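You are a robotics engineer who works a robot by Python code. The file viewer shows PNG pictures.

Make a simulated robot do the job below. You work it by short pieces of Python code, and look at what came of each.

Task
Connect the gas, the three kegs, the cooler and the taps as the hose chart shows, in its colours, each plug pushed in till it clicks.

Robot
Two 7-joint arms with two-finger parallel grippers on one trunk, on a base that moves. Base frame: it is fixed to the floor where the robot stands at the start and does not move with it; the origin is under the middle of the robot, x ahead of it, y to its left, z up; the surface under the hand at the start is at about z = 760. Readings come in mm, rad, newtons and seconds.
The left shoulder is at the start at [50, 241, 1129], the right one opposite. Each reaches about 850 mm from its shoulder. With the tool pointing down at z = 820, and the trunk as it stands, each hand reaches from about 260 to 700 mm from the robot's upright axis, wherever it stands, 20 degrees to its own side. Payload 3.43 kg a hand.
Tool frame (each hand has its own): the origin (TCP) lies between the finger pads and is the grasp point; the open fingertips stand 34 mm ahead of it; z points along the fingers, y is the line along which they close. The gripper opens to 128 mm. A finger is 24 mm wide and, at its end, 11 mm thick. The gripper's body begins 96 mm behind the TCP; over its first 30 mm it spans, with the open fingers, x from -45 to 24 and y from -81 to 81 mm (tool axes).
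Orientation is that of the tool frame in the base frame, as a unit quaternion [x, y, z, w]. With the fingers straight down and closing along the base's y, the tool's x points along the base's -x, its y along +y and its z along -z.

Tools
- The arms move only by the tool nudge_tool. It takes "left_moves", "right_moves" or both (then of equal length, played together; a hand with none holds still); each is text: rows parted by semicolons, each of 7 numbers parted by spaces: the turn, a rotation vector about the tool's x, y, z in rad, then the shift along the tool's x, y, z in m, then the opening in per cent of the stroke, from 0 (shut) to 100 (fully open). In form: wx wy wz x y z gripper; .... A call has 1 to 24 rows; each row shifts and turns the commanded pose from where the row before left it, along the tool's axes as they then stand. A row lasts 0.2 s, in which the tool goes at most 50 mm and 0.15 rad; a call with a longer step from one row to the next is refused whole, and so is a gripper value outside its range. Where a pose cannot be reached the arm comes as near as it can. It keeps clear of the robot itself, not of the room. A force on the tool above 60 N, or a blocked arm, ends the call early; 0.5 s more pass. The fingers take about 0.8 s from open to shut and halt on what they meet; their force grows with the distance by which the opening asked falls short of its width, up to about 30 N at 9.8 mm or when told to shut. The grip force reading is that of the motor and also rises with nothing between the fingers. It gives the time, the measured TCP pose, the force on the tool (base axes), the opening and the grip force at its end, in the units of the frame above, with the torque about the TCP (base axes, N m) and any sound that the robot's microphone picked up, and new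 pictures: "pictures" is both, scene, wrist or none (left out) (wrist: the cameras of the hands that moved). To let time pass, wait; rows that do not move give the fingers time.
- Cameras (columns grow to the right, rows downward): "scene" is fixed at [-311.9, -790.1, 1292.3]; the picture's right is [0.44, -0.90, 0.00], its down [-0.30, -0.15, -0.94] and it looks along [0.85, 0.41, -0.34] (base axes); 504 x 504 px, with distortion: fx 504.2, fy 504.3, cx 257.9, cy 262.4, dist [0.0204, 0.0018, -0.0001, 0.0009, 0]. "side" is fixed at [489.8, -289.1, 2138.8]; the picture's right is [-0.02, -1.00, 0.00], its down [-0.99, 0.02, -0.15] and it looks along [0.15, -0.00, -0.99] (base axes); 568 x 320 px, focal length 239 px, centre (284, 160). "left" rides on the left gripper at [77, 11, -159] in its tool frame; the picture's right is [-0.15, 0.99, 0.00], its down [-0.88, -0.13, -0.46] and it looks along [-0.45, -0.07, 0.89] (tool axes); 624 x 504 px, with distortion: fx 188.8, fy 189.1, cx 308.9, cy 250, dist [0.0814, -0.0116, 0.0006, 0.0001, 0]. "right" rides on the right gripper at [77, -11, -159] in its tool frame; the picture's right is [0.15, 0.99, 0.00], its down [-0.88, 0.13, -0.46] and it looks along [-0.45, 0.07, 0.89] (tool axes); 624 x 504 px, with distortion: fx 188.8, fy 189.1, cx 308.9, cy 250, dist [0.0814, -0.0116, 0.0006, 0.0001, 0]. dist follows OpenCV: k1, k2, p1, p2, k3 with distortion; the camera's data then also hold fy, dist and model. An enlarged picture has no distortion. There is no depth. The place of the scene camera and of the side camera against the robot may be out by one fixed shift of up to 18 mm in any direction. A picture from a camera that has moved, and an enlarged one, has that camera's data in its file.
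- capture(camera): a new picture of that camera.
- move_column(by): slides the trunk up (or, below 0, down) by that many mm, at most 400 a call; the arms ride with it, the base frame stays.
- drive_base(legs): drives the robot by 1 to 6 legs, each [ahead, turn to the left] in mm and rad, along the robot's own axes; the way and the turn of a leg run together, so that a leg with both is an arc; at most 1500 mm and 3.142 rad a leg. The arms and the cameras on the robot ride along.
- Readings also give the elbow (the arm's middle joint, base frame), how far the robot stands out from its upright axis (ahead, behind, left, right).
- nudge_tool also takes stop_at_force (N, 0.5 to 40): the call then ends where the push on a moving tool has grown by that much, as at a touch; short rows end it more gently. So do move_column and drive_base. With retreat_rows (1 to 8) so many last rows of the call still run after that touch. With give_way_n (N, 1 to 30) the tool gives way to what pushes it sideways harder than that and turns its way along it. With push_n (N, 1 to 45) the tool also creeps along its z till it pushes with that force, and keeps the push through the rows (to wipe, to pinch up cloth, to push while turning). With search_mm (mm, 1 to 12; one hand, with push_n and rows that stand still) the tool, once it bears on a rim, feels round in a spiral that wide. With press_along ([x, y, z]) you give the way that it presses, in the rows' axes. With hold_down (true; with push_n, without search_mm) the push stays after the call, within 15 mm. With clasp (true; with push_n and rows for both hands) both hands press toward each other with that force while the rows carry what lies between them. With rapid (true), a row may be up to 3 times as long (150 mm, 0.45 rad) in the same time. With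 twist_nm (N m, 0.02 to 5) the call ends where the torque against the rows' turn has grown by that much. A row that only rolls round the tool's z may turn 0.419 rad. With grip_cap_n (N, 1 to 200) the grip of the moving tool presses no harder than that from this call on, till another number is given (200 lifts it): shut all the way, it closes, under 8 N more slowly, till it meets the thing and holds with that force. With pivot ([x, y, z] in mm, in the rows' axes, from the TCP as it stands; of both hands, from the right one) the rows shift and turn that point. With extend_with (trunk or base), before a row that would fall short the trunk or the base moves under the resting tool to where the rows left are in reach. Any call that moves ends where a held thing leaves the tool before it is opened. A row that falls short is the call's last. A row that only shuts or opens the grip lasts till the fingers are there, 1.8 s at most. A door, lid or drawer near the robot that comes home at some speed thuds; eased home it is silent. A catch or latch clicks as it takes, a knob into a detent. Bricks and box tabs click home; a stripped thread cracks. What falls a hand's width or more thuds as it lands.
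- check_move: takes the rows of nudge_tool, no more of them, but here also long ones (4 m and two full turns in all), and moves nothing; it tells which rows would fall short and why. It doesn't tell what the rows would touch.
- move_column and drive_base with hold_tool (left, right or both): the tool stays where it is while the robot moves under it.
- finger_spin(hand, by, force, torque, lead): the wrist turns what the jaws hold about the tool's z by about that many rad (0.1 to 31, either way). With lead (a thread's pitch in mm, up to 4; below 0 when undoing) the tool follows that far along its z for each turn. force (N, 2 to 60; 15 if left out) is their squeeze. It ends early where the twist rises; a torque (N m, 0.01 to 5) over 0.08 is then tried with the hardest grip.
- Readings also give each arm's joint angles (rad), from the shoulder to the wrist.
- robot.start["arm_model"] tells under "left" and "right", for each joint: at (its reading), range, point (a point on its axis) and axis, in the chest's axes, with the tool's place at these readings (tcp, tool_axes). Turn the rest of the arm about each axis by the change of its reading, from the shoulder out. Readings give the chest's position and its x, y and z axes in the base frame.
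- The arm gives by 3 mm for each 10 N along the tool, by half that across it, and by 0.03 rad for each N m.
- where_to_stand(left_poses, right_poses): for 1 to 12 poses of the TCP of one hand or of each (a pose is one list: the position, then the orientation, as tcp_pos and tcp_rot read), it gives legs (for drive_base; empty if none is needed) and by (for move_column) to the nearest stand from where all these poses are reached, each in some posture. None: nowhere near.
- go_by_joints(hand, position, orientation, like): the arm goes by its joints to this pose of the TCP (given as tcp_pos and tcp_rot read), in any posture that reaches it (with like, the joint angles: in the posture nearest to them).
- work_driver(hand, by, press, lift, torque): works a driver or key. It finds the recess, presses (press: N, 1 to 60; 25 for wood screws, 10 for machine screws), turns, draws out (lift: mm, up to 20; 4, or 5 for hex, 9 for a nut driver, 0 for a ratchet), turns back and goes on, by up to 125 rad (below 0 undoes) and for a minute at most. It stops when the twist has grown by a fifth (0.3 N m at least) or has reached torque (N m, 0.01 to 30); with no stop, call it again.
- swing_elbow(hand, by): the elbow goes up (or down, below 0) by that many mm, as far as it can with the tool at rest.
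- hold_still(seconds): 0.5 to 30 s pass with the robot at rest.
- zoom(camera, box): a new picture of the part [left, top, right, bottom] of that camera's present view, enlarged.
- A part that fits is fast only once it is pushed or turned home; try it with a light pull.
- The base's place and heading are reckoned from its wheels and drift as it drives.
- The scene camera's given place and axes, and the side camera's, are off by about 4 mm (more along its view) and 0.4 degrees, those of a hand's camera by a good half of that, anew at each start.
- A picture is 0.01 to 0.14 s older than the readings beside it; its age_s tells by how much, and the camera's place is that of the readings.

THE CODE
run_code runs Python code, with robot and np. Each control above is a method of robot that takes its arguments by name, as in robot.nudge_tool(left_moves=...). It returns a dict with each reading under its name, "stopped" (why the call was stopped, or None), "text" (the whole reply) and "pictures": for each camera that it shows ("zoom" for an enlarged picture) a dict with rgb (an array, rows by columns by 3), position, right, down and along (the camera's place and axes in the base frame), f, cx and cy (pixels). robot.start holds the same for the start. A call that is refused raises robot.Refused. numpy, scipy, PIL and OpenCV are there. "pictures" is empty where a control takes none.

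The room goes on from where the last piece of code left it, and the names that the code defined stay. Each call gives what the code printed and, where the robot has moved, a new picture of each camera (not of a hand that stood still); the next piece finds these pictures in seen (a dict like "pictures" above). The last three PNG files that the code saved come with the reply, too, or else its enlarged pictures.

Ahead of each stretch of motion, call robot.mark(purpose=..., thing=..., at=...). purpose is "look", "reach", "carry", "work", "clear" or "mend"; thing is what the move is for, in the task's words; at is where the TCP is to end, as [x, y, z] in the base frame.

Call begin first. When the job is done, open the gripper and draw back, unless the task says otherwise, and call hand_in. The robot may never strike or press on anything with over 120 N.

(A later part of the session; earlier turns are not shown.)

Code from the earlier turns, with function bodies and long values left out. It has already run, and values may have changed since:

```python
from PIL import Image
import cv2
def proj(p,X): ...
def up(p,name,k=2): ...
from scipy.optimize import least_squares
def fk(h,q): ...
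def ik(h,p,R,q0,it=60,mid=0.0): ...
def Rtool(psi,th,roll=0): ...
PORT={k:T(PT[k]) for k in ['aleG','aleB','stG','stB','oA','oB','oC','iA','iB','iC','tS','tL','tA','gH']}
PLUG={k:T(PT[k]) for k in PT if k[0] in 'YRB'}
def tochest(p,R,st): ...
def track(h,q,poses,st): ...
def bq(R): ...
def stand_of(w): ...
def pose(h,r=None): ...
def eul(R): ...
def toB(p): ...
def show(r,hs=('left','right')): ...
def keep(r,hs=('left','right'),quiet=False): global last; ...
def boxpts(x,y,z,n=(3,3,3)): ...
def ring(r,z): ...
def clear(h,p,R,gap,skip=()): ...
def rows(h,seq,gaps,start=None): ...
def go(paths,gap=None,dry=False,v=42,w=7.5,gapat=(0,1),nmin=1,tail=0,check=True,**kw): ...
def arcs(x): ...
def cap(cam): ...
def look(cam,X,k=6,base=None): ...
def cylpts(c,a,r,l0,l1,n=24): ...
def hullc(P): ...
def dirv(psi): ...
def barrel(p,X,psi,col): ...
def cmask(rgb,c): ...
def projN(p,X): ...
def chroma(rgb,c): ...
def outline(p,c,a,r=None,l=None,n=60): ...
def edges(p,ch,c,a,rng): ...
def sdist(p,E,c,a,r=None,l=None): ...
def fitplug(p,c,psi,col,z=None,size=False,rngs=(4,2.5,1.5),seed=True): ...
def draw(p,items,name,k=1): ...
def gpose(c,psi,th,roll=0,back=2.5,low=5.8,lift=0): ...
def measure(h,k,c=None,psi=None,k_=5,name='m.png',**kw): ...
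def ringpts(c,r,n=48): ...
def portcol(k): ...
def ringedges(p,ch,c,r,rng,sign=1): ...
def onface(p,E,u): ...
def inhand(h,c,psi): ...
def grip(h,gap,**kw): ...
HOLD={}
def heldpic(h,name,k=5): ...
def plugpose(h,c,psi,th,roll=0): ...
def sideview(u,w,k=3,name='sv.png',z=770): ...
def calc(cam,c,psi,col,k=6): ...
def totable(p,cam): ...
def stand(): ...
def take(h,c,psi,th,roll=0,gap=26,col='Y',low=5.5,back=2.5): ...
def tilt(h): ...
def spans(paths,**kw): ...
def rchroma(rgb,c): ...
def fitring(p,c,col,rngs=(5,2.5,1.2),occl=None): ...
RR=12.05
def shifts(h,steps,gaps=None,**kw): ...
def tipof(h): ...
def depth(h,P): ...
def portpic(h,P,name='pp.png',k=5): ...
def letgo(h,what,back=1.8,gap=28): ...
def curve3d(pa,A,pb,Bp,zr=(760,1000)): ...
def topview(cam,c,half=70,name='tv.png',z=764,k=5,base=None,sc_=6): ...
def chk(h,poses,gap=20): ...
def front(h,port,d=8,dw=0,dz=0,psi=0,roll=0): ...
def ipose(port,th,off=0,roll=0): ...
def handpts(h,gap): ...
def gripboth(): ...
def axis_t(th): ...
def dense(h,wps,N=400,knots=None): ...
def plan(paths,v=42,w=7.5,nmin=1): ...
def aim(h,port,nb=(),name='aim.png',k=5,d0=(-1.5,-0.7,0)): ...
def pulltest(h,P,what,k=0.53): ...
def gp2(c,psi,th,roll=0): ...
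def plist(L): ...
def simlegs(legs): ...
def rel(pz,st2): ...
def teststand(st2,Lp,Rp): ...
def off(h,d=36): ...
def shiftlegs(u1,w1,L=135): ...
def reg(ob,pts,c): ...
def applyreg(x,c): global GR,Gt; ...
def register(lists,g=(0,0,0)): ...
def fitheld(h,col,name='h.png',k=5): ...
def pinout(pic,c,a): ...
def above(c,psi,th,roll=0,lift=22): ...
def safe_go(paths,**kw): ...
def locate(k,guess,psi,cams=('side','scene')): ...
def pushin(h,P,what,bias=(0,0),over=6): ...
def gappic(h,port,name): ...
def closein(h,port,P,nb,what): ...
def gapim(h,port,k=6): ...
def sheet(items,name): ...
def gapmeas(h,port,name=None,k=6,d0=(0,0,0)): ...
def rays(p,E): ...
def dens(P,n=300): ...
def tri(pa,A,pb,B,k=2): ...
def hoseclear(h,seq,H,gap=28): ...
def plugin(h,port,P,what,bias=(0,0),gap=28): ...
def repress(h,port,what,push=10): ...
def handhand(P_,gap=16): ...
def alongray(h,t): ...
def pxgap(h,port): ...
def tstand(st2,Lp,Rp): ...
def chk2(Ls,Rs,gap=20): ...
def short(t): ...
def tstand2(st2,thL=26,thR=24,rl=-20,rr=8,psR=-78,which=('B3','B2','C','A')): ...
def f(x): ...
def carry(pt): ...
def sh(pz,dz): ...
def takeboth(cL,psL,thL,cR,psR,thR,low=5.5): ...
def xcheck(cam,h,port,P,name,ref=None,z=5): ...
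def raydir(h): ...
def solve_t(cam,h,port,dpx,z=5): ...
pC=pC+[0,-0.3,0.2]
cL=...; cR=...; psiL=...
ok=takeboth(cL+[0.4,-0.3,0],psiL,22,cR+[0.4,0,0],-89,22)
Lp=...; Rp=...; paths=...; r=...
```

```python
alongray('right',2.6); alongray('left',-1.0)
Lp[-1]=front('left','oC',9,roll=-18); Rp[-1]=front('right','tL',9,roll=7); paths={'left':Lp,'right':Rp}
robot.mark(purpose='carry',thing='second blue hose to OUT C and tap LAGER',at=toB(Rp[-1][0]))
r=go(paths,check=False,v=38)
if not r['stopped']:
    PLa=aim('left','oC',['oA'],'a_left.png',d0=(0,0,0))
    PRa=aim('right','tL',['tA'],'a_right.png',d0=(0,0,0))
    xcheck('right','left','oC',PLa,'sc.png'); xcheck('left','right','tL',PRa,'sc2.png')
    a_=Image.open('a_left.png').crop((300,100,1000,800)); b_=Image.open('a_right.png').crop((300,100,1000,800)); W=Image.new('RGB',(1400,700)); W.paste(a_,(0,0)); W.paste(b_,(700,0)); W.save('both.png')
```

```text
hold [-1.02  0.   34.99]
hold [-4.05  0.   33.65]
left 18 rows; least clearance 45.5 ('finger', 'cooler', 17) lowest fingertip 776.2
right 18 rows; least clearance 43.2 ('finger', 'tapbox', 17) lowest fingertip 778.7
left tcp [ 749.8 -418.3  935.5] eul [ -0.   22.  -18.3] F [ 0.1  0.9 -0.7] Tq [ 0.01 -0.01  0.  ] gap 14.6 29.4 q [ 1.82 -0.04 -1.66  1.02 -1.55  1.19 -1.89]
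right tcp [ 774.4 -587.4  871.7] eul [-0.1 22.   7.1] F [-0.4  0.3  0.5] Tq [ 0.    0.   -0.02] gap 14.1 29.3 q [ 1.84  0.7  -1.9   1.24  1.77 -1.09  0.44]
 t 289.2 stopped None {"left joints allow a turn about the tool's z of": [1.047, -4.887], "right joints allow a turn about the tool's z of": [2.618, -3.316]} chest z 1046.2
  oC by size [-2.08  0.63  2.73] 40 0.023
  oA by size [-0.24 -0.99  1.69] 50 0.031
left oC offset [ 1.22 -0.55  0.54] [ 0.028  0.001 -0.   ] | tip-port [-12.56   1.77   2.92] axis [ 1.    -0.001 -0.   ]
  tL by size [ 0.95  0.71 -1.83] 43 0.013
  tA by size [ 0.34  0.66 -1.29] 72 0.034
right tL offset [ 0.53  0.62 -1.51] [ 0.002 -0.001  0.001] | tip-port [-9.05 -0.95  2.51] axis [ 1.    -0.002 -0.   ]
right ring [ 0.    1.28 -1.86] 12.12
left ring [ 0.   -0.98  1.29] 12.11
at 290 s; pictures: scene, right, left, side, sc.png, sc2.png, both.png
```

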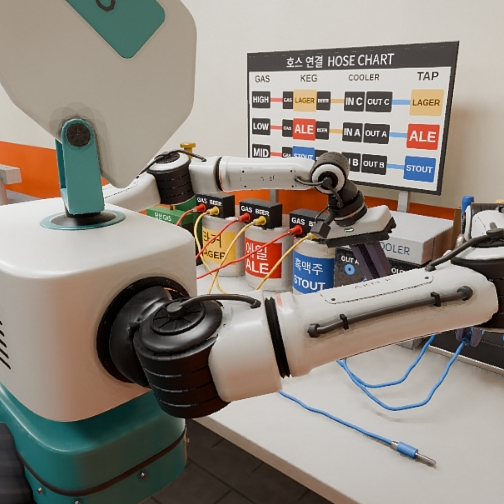

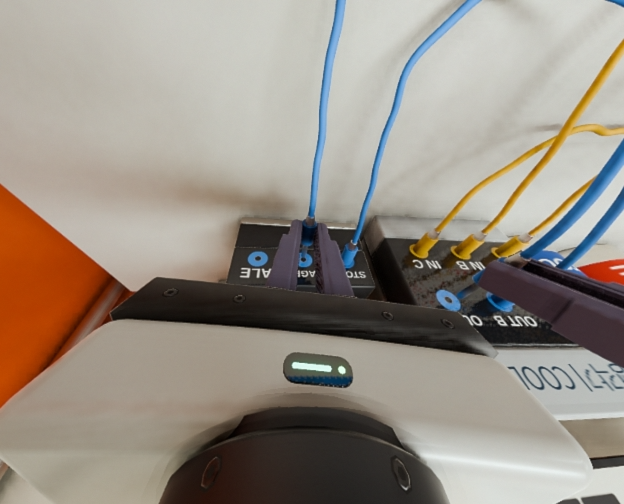

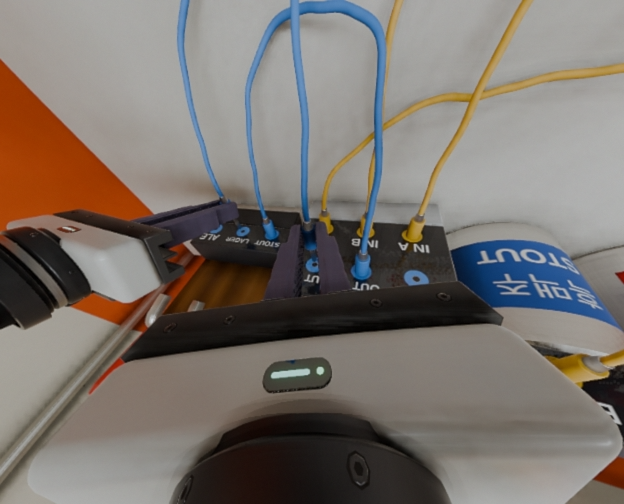

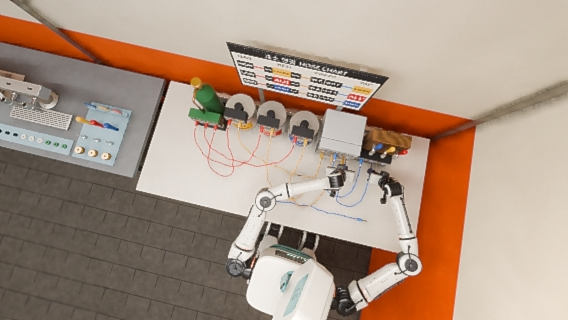

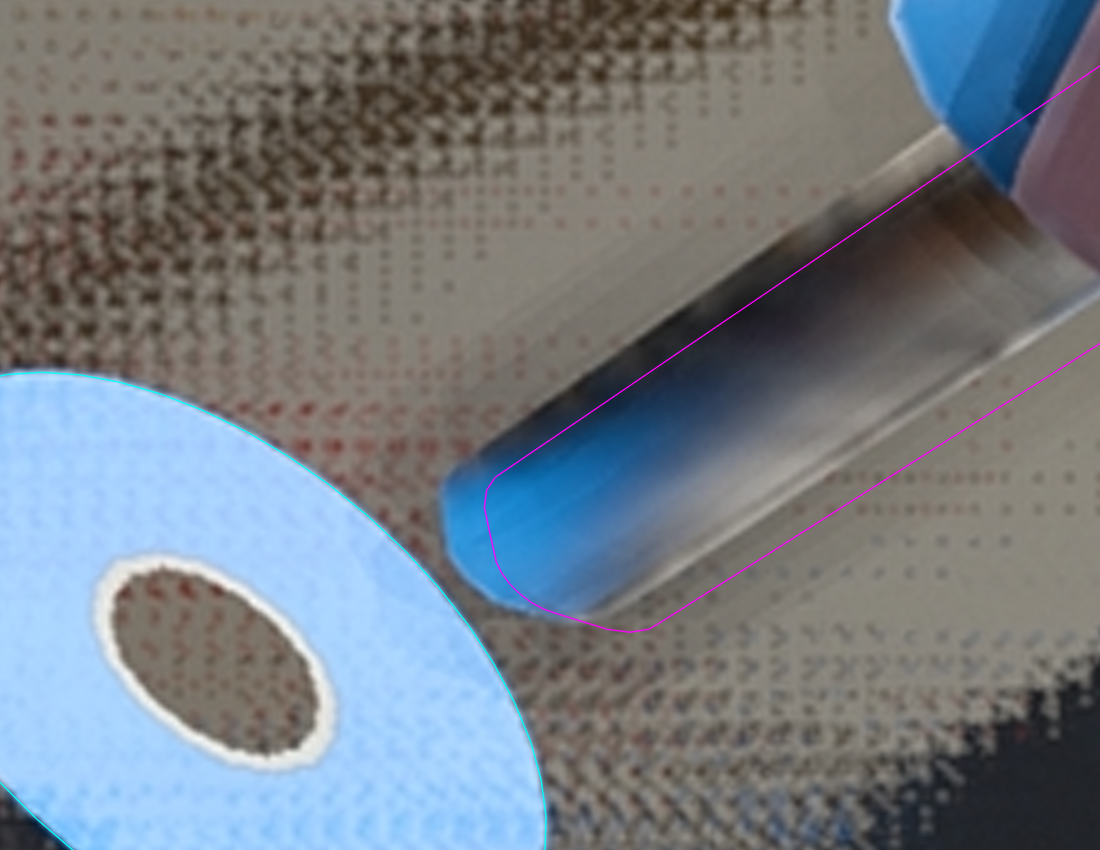

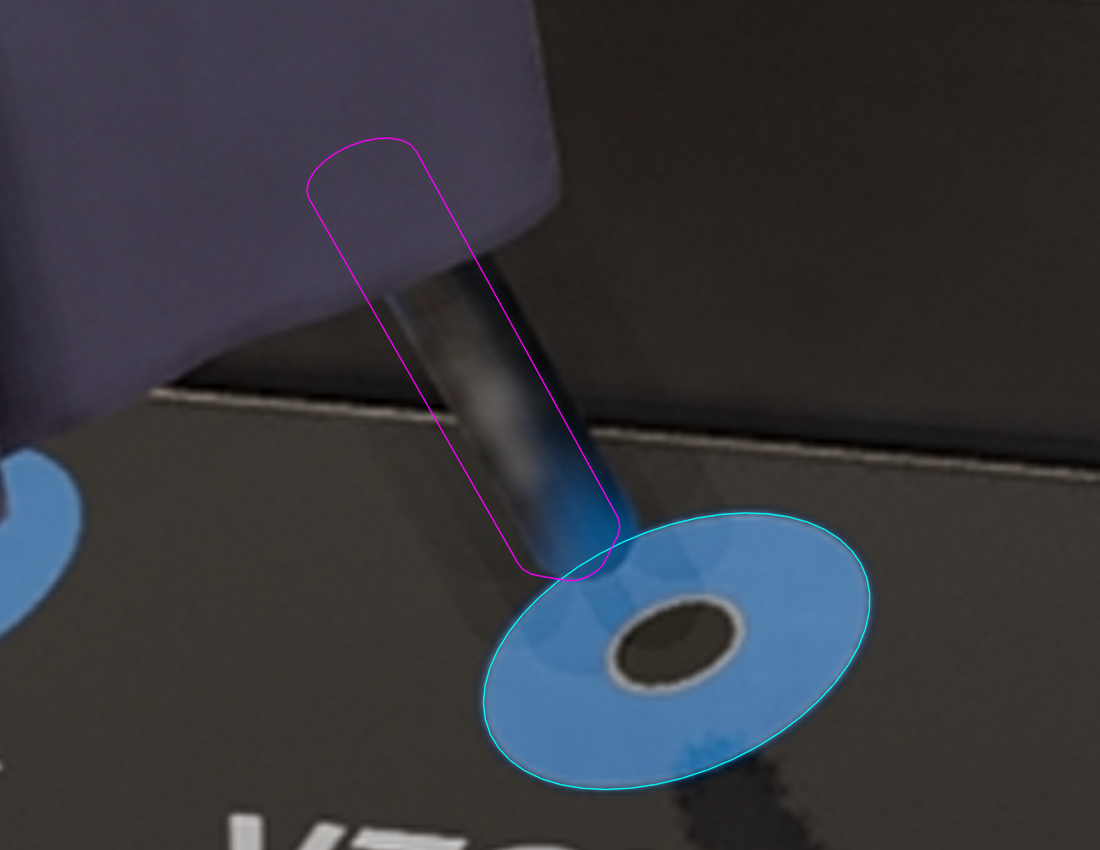

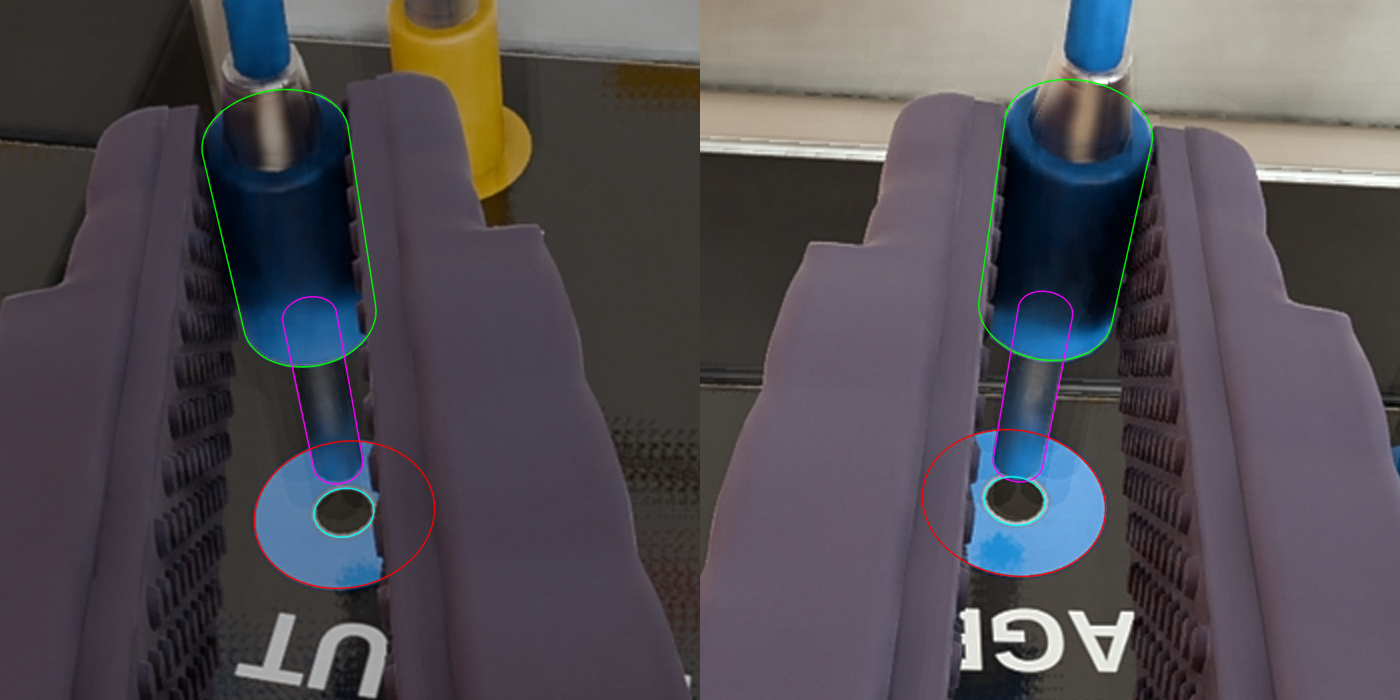

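```python
tL_=solve_t('right','left','oC',(-46,-9)); tR_=solve_t('left','right','tL',(19,2))
alongray('left',tL_); alongray('right',tR_); depth('left',PLa); depth('right',PRa)
what='blue hose plug into cooler OUT C'
PLa=closein('left','oC',PLa,['oA'],what)
def xcheck2(cam,h,port,P,name,z=5):
    pic=look(cam,PORT[port]-[15,0,0],6); p,R=pose(h); ic,ia=HOLD[h]; a=R@ia
    ch=rchroma(pic['rgb'],portcol(port)); x=PORT[port][1:].copy(); u0=PORT[port][0]
    for rng in (4,2,1,0.8):
        E=ringedges(pic,ch,[u0,*x],RR,rng); c=p+R@ic+np.r_[u0,x]-P
        hl=cv2.convexHull(projN(pic,cylpts(c,a,4.8,10,45,48)).astype(np.float32))
        E=E[[cv2.pointPolygonTest(hl,(float(i),float(j)),False)<0 for i,j in E]]; W=onface(pic,E,u0)
        x=least_squares(lambda x:np.hypot(W[:,1]-x[0],W[:,2]-x[1])-RR,x,loss='cauchy',f_scale=0.1).x
    cc=np.r_[u0,x]; c=p+R@ic+cc-P; u,v=proj(pic,cc-[12,0,0]).astype(int)
    draw(pic,[(projN(pic,ringpts(cc,RR)),(0,255,255),True),(pinout(pic,c,a),(255,0,255),True)],name,z)
    Image.open(name).crop((z*(u-110),z*(v-85),z*(u+110),z*(v+85))).save(name)
xcheck2('right','left','oC',PLa,'sc.png')
```

```text
left px per mm along ray [-30.8  -4.7] t 1.5 rest px [ 0. -2.]
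right px per mm along ray [11.8  2.6] t 1.57 rest px [ 0. -2.]
hold [-4.74  0.   34.98]
hold [-1.72  0.   36.41]
   tip - port [-11.4   1.5   2. ]
   tip - port [-7.9 -0.8  1.5]
left tcp [ 758.3 -418.5  932.1] eul [ -0.   22.  -18.3] F [0.5 0.3 0.4] Tq [-0.02  0.01 -0.02] gap 14.6 29.8 q [ 1.81 -0.05 -1.66  0.97 -1.54  1.19 -1.92]
 t 290.9 stopped None {"left joints allow a turn about the tool's z of": [1.047, -4.887]} chest z 1046.2
  oC by size [-0.46  0.52  0.84] 40 0.009
  oA by size [ 0.48 -0.46  0.57] 54 0.028
left oC offset [ 1.38 -0.15 -0.39] [ 0.017  0.002 -0.001] | tip-port [-3.12  0.89 -0.49] axis [ 1.    -0.001 -0.   ]
at 291 s; pictures: scene, left, side, a_left.png, sc.png
```

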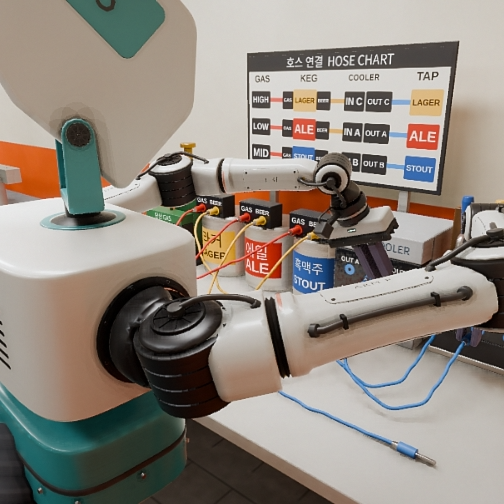

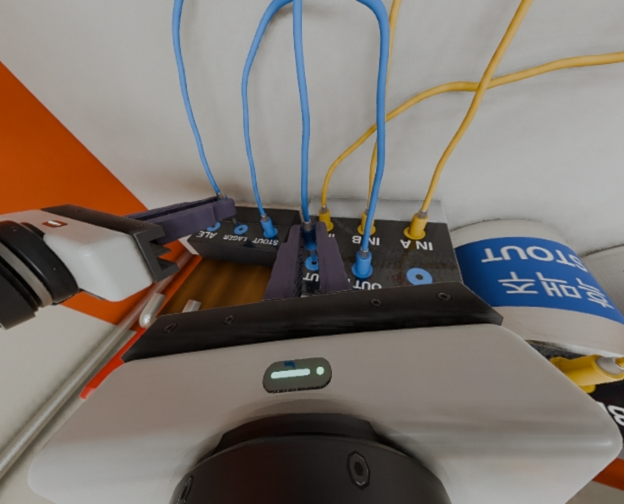

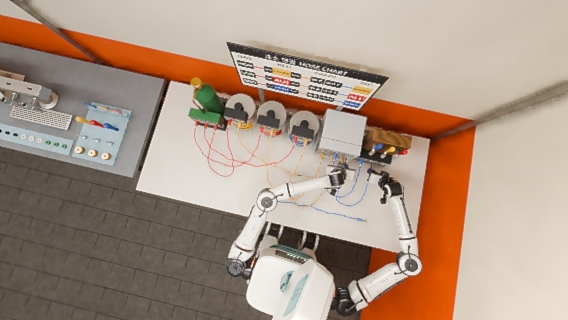

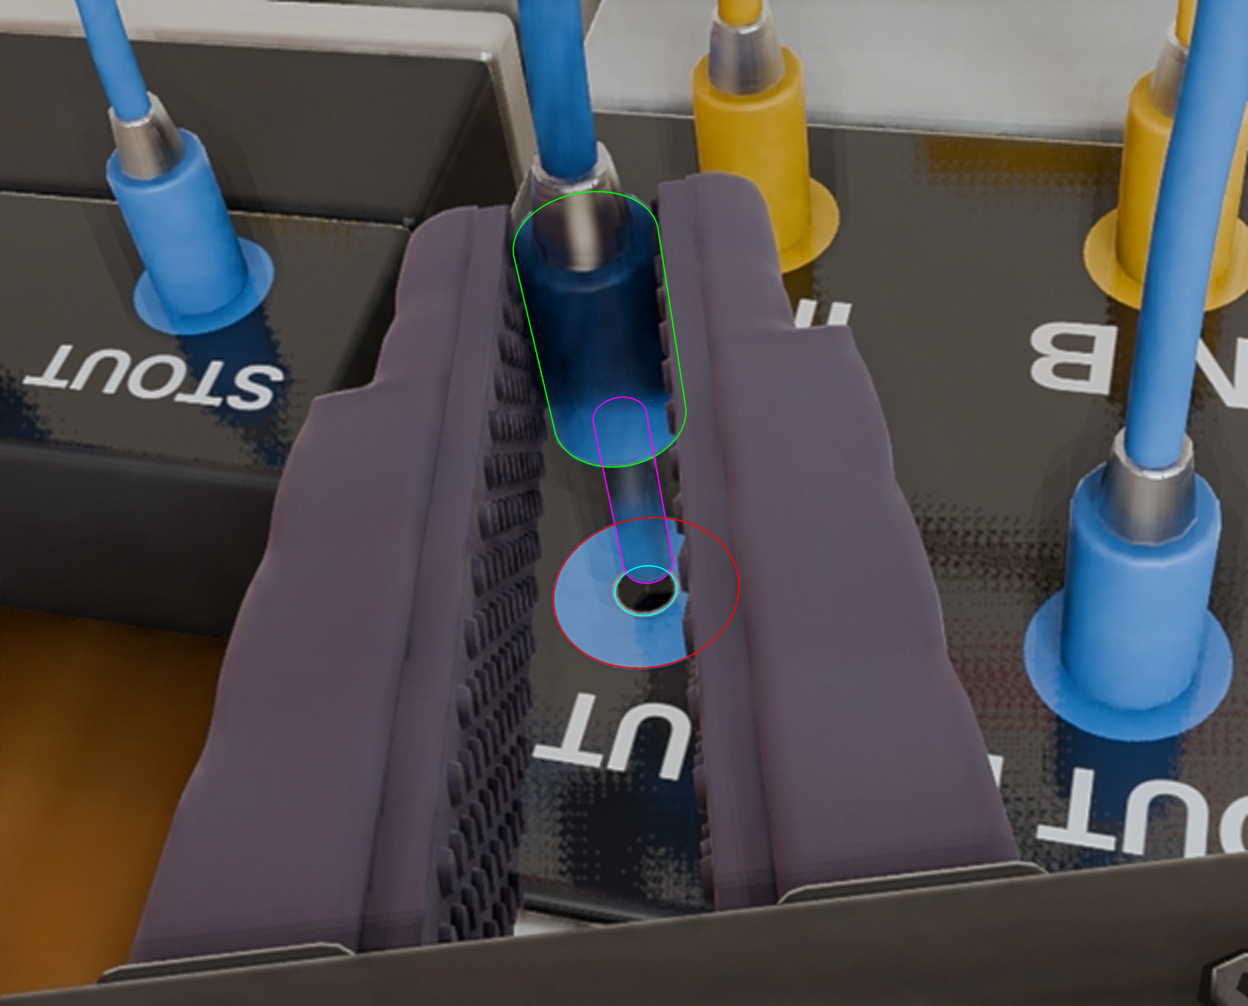

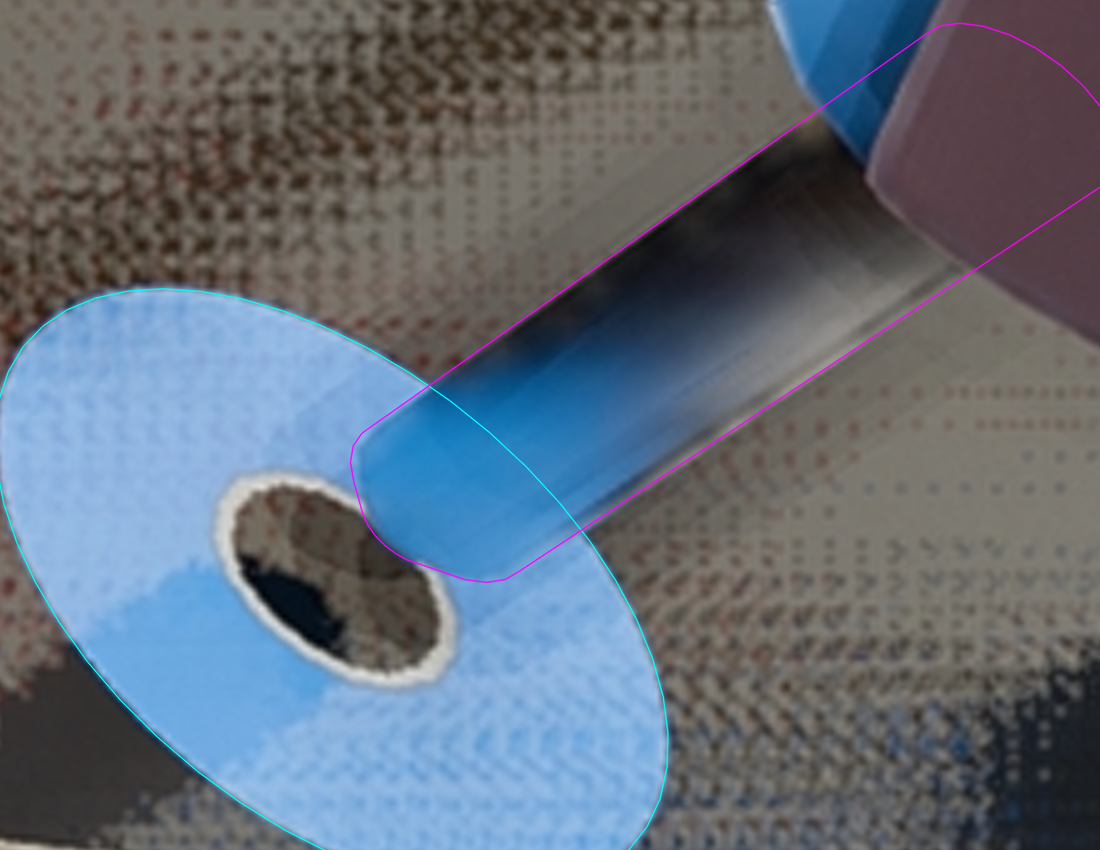

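```python
ok=plugin('left','oC',PLa,what)
if ok:
    what='blue hose plug into tap LAGER'
    PRa=closein('right','tL',PRa,['tA'],what)
    xcheck2('left','right','tL',PRa,'sc.png')
    p,R=pose('right'); print([(round(a,1),b,c) for a,b,c in clear('right',p+[35,0,0],R,28)[:3]])
```

```text
left tcp [ 772.3 -419.6  931.8] eul [ -0.   22.  -18.2] F [-3.1  0.7 -0.2] Tq [ 0.03  0.06 -0.01] gap 14.6 30.0 q [ 1.8  -0.09 -1.65  0.87 -1.53  1.19 -2.  ]
 t 293.0 stopped None {"left joints allow a turn about the tool's z of": [0.873, -5.061]} chest z 1046.2
   tip - port [10.9 -0.2 -0.8]
left tcp [ 792.2 -419.3  932.9] eul [  0.2  21.1 -18. ] F [-14.3   5.1   1.4] Tq [0.15 0.33 0.06] gap 14.6 29.7 q [ 1.78 -0.18 -1.62  0.65 -1.5   1.22 -2.14]
 t 295.0 stopped None {"left joints allow a turn about the tool's z of": [0.873, -5.061], 'heard': 'snap'} chest z 1044.8
   tip - port [30.4  0.2 -0.7]
left tcp [ 791.4 -420.3  931.7] eul [  0.   22.2 -18.4] F [ 2.9 -0.7  0.7] Tq [ 0.   -0.05 -0.03] gap 14.6 29.6 q [ 1.78 -0.14 -1.64  0.74 -1.52  1.19 -2.08]
 t 295.9 stopped None {'left_mean force': [3.17, -1.27, 1.39], 'right_mean force': [0.42, 0.18, -0.33], "left joints allow a turn about the tool's z of": [0.873, -5.061]} chest z 1045.7
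   tip - port [30.2 -0.8 -0.6]
pull 3.4 holds
left tcp [ 790.4 -421.4  930.6] eul [  0.2  22.  -18. ] F [-0.1 -0.   0.7] Tq [0.   0.   0.01] gap 28.3 0.1 q [ 1.78 -0.15 -1.64  0.71 -1.52  1.2  -2.09]
 t 296.9 stopped None {"left joints allow a turn about the tool's z of": [0.873, -5.061]} chest z 1045.7
right tcp [ 780.  -585.5  869.8] eul [-0.1 22.1  7.2] F [-0.5 -0.5  0.4] Tq [-0.01 -0.01  0.02] gap 14.2 30.0 q [ 1.83  0.68 -1.9   1.22  1.77 -1.09  0.43]
 t 297.6 stopped None {"right joints allow a turn about the tool's z of": [2.618, -3.316]} chest z 1045.7
  tL by size [ 1.75  0.71 -0.7 ] 37 0.029
  tA by size [ 1.01  0.47 -0.04] 72 0.038
right tL offset [0.8  0.5  0.03] [-0.006 -0.001  0.001] | tip-port [-2.49  1.31 -1.85] axis [ 1.    -0.002  0.001]
[(np.float64(2.0), 'finger', 'tapbox'), (np.float64(15.3), 'body', 'faucets'), (np.float64(43.7), 'finger', 'faucets')]
at 298 s; pictures: scene, right, left, side, oC.png, a_right.png, sc.png
```

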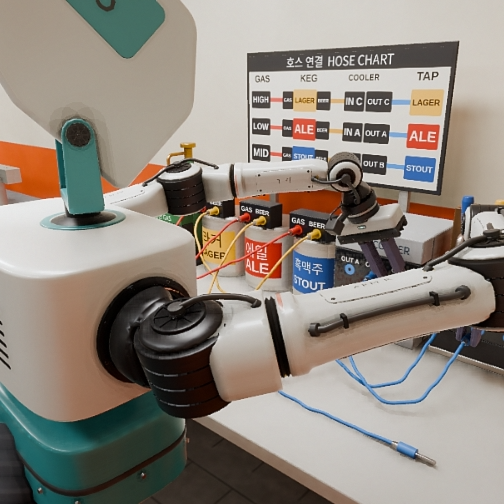

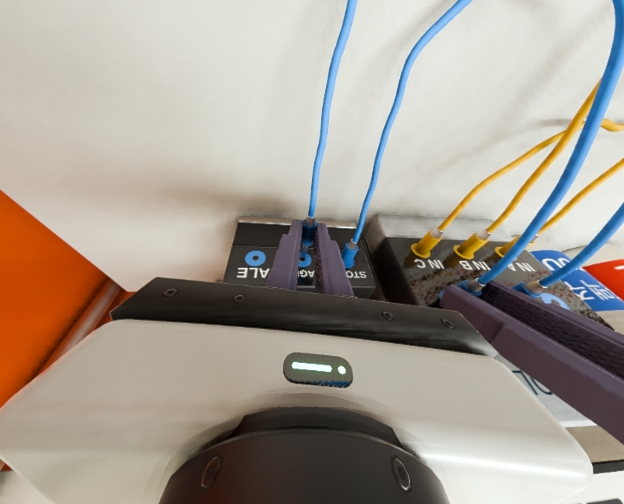

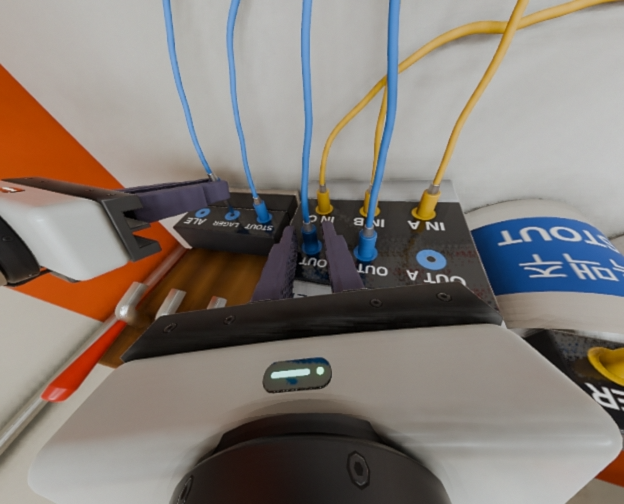

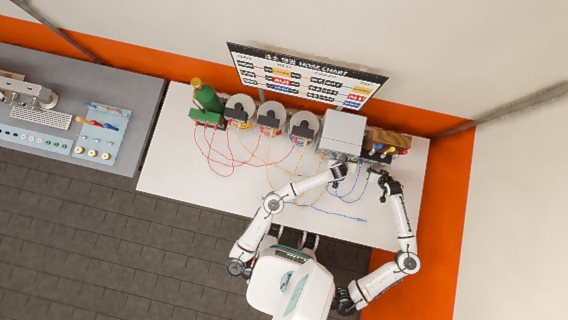

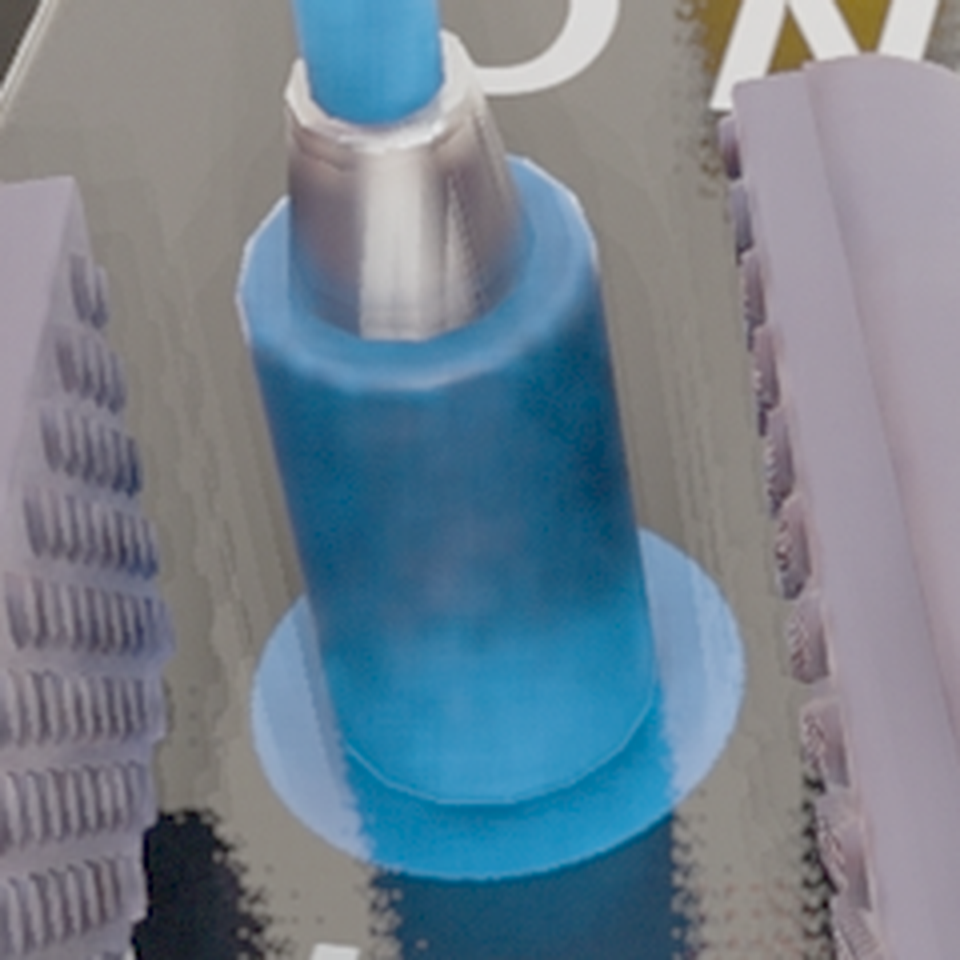

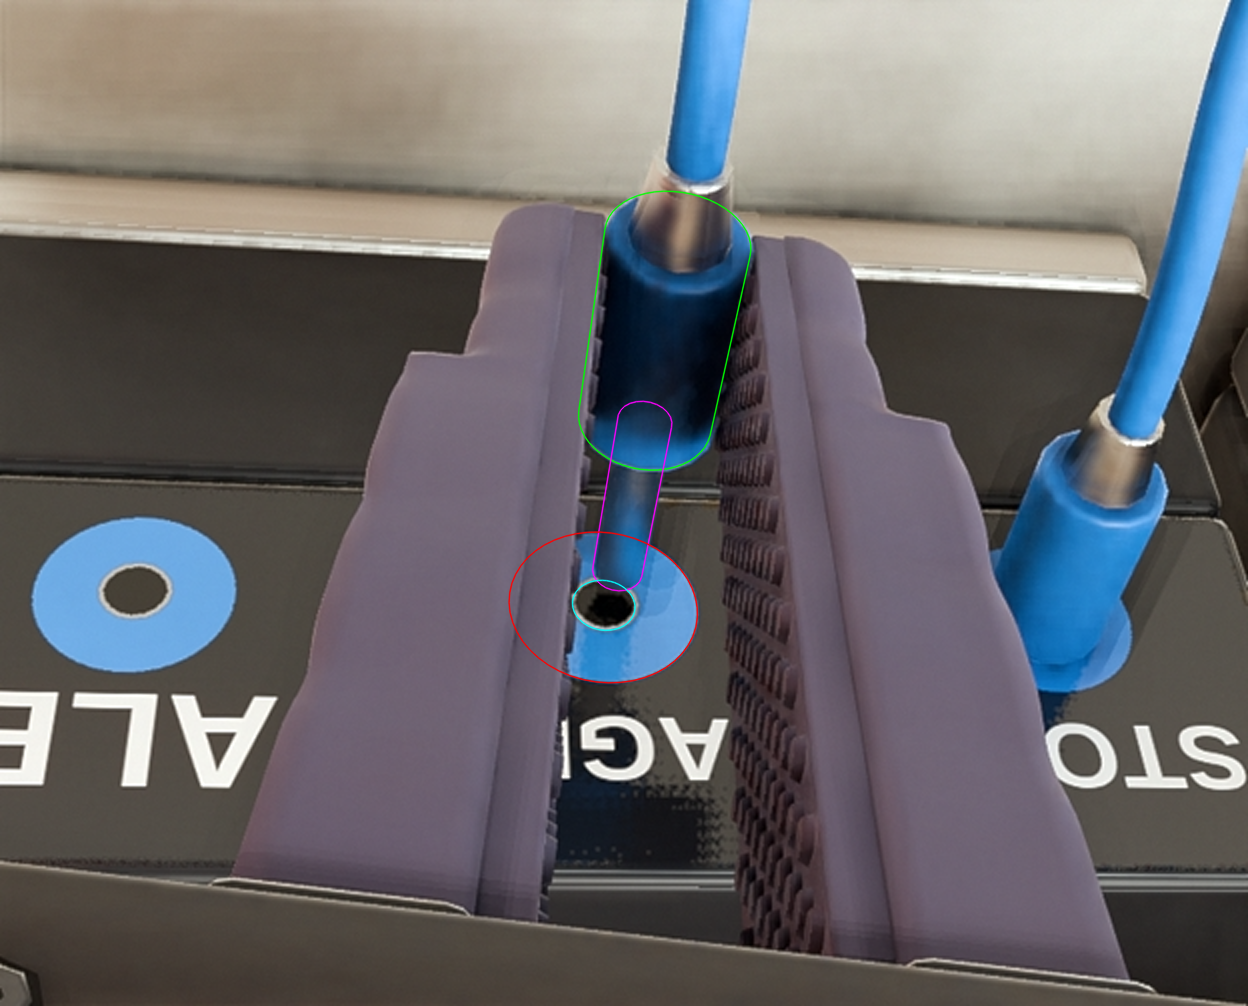

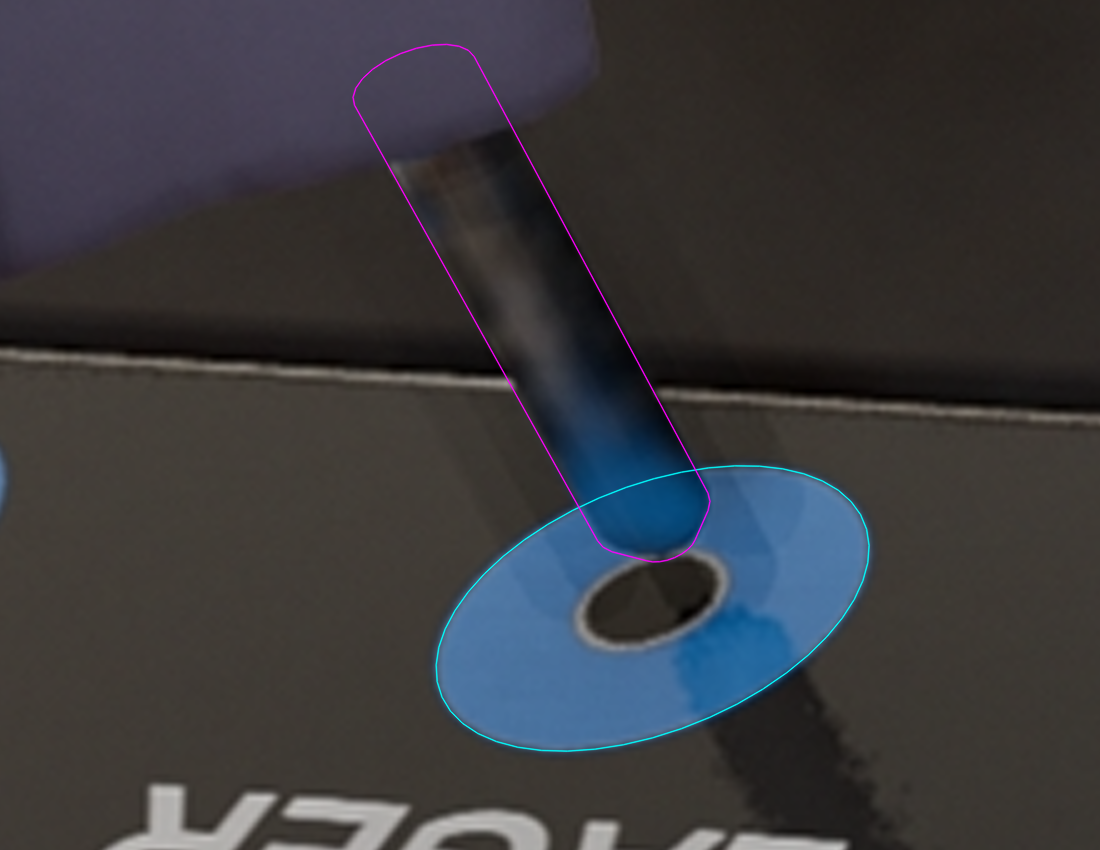

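```python
ok=plugin('right','tL',PRa,what)
ps=look('side',np.array([600,-330,770.]),3); up(ps,'s1.png',2)
for k in ['B1L','B1R']:
    pp=look('side',PLUG[k],6); 
    try: print(k,PLUG[k],fitplug(pp,PLUG[k],90 if k[-1]=='L' else -90,'B')[0].round(1))
    except Exception as e: print(k,e)
```

```text
right tcp [ 792.1 -589.   871.1] eul [-0.3 22.   7.1] F [-0.9 -1.3 -0.3] Tq [-0.05 -0.01 -0.04] gap 14.2 30.1 q [ 1.81  0.64 -1.88  1.13  1.79 -1.11  0.39]
 t 299.4 stopped None {"right joints allow a turn about the tool's z of": [2.618, -3.316]} chest z 1045.7
   tip - port [ 9.6 -2.4 -0.7]
right tcp [ 813.1 -587.6  871.1] eul [-0.3 20.8  6.9] F [-17.9   0.    1.7] Tq [0.03 0.48 0.11] gap 14.2 29.2 q [ 1.77  0.54 -1.84  0.92  1.83 -1.16  0.28]
 t 301.5 stopped None {"right joints allow a turn about the tool's z of": [2.793, -3.316], 'heard': 'snap'} chest z 1044.8
   tip - port [29.8 -1.  -1.9]
right tcp [ 811.8 -587.3  870.7] eul [-0.1 22.5  7. ] F [ 5.5 -0.6 -1.8] Tq [-0.03 -0.07 -0.02] gap 14.2 30.3 q [ 1.78  0.58 -1.85  1.01  1.8  -1.12  0.33]
 t 302.4 stopped None {'left_mean force': [0.63, 0.43, 0.26], 'right_mean force': [4.61, -2.09, -1.34], "right joints allow a turn about the tool's z of": [2.793, -3.316]} chest z 1046.2
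   tip - port [29.5 -0.7 -0.6]
pull 5.0 holds
right tcp [ 811.9 -587.7  870.9] eul [-0.3 21.7  7.1] F [-0.9  0.5 -0.3] Tq [-0.04  0.02 -0.03] gap 28.0 0.0 q [ 1.77  0.57 -1.84  0.98  1.8  -1.13  0.32]
 t 303.3 stopped None {"right joints allow a turn about the tool's z of": [2.793, -3.316]} chest z 1045.9
B1L [511.7 -52.8 767.5] [511.3 -52.7  92.9]
B1R [ 519.452 -595.982  767.5  ] [ 519.5 -596.   -89. ]
at 303 s; pictures: scene, right, side, tL.png, s1.png
```

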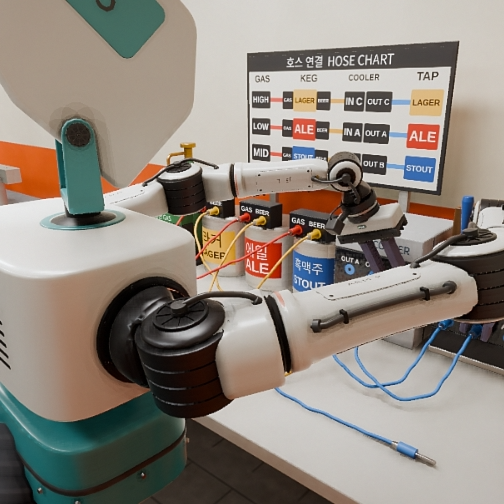

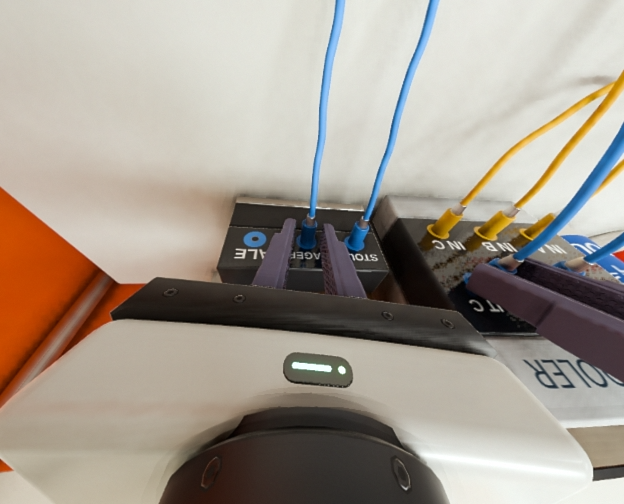

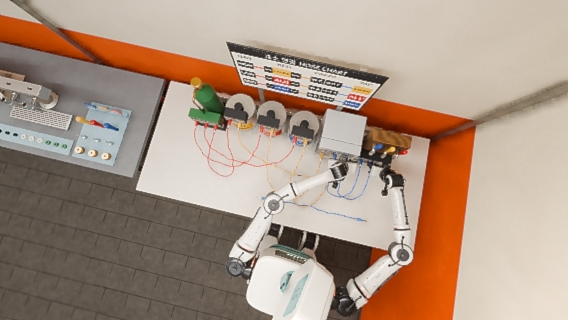

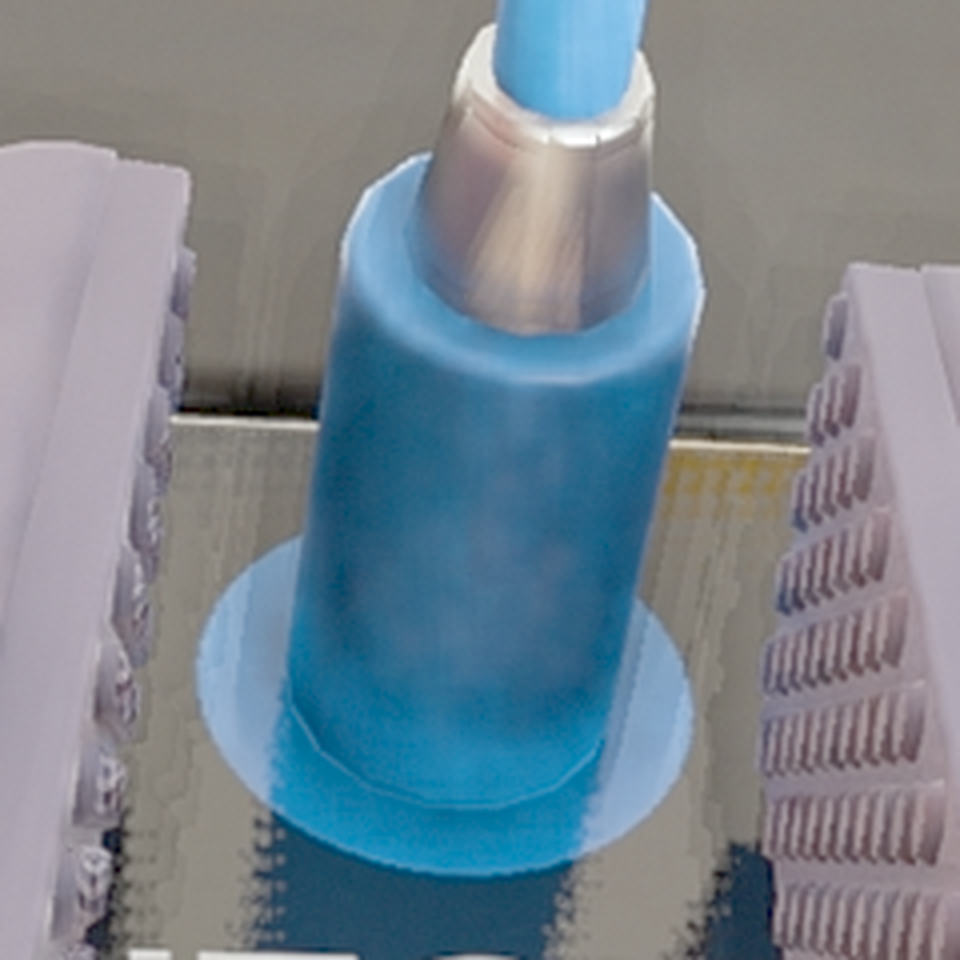

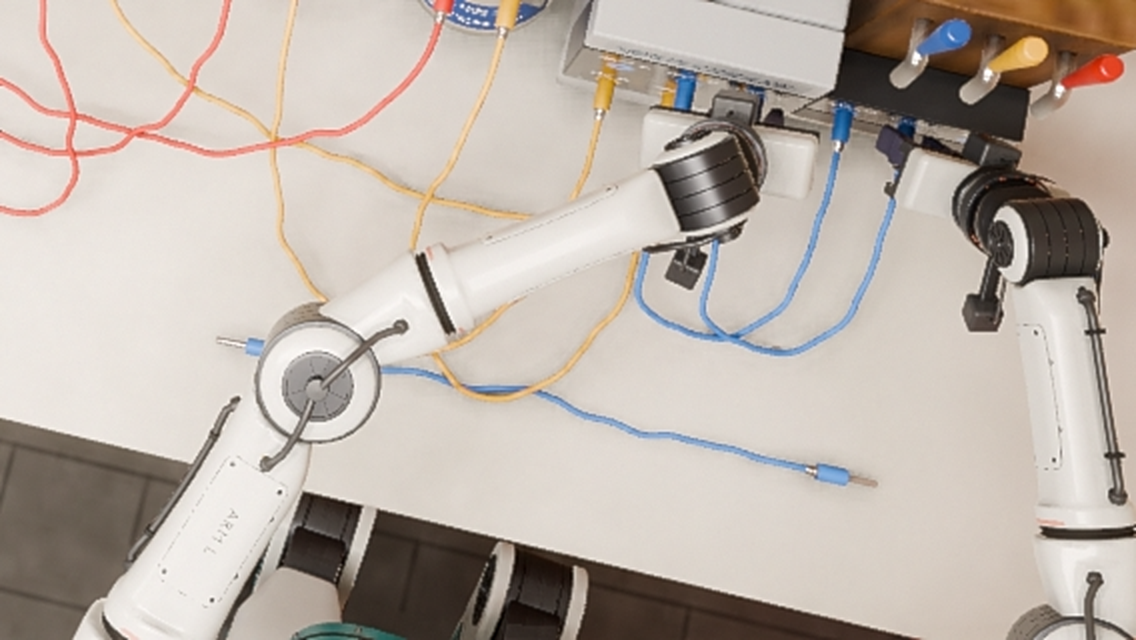

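```python
Lp=[off('left'),(np.array([665,-290,985.]),Rtool(36,22,-8)),above(PLUG['B1L'],91,22,lift=24)]
Rp=[off('right'),(np.array([675,-592,925.]),Rtool(-36,22,2)),above(PLUG['B1R'],-89,22,lift=24)]
paths={'left':Lp,'right':Rp}; P_=plan(paths); print(handhand(P_,28))
robot.mark(purpose='reach',thing='third blue hose, both plugs',at=toB(gpose(PLUG['B1R'],-89,22)[0]))
r=safe_go(paths,gap={'left':26,'right':26})
if r is not None and not r['stopped']:
    cR,psiR=measure('right','B1R',psi=-89,name='mR.png'); cL,psiL=measure('left','B1L',psi=91,name='mL.png')
```

```text
[ 88. 101. 105. 107. 110. 115. 117. 109. 105. 104. 108. 114. 126. 144. 162. 173.]
left 16 rows; least clearance 13.7 ('finger', 'cooler', 0) lowest fingertip 785.5
right 16 rows; least clearance 12.6 ('finger', 'tapbox', 0) lowest fingertip 785.5
check: every row is in reach
left 16 rows; least clearance 13.7 ('finger', 'cooler', 0) lowest fingertip 785.5
right 16 rows; least clearance 12.6 ('finger', 'tapbox', 0) lowest fingertip 785.5
left tcp [513.  -66.7 820.8] eul [90.7 21.7 -0. ] F [ 0.5 -0.1  1. ] Tq [0.02 0.06 0.01] gap 26.1 0.1 q [ 2.01  0.65 -2.07  2.19 -1.42  1.58 -0.04]
right tcp [ 518.4 -581.7  820. ] eul [-88.9  22.    0.3] F [-0.2  0.3  0.1] Tq [ 0.   -0.01 -0.02] gap 26.3 0.2 q [ 2.08  0.78 -2.2   2.11  1.58 -1.52  2.67]
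 t 307.1 stopped None {"left joints allow a turn about the tool's z of": [2.967, -3.142], "right joints allow a turn about the tool's z of": [0.349, -5.585]} chest z 1044.0
B1R right [ 517.4 -595.8  767.5] psi -89.2 vs [-2.   0.2  0. ] 51 0.39
B1L left [510.5 -41.  767.5] psi 92.0 vs [-1.2 11.8  0. ] 42 1.44
at 307 s; pictures: scene, right, left, side, mR.png, mL.png
```

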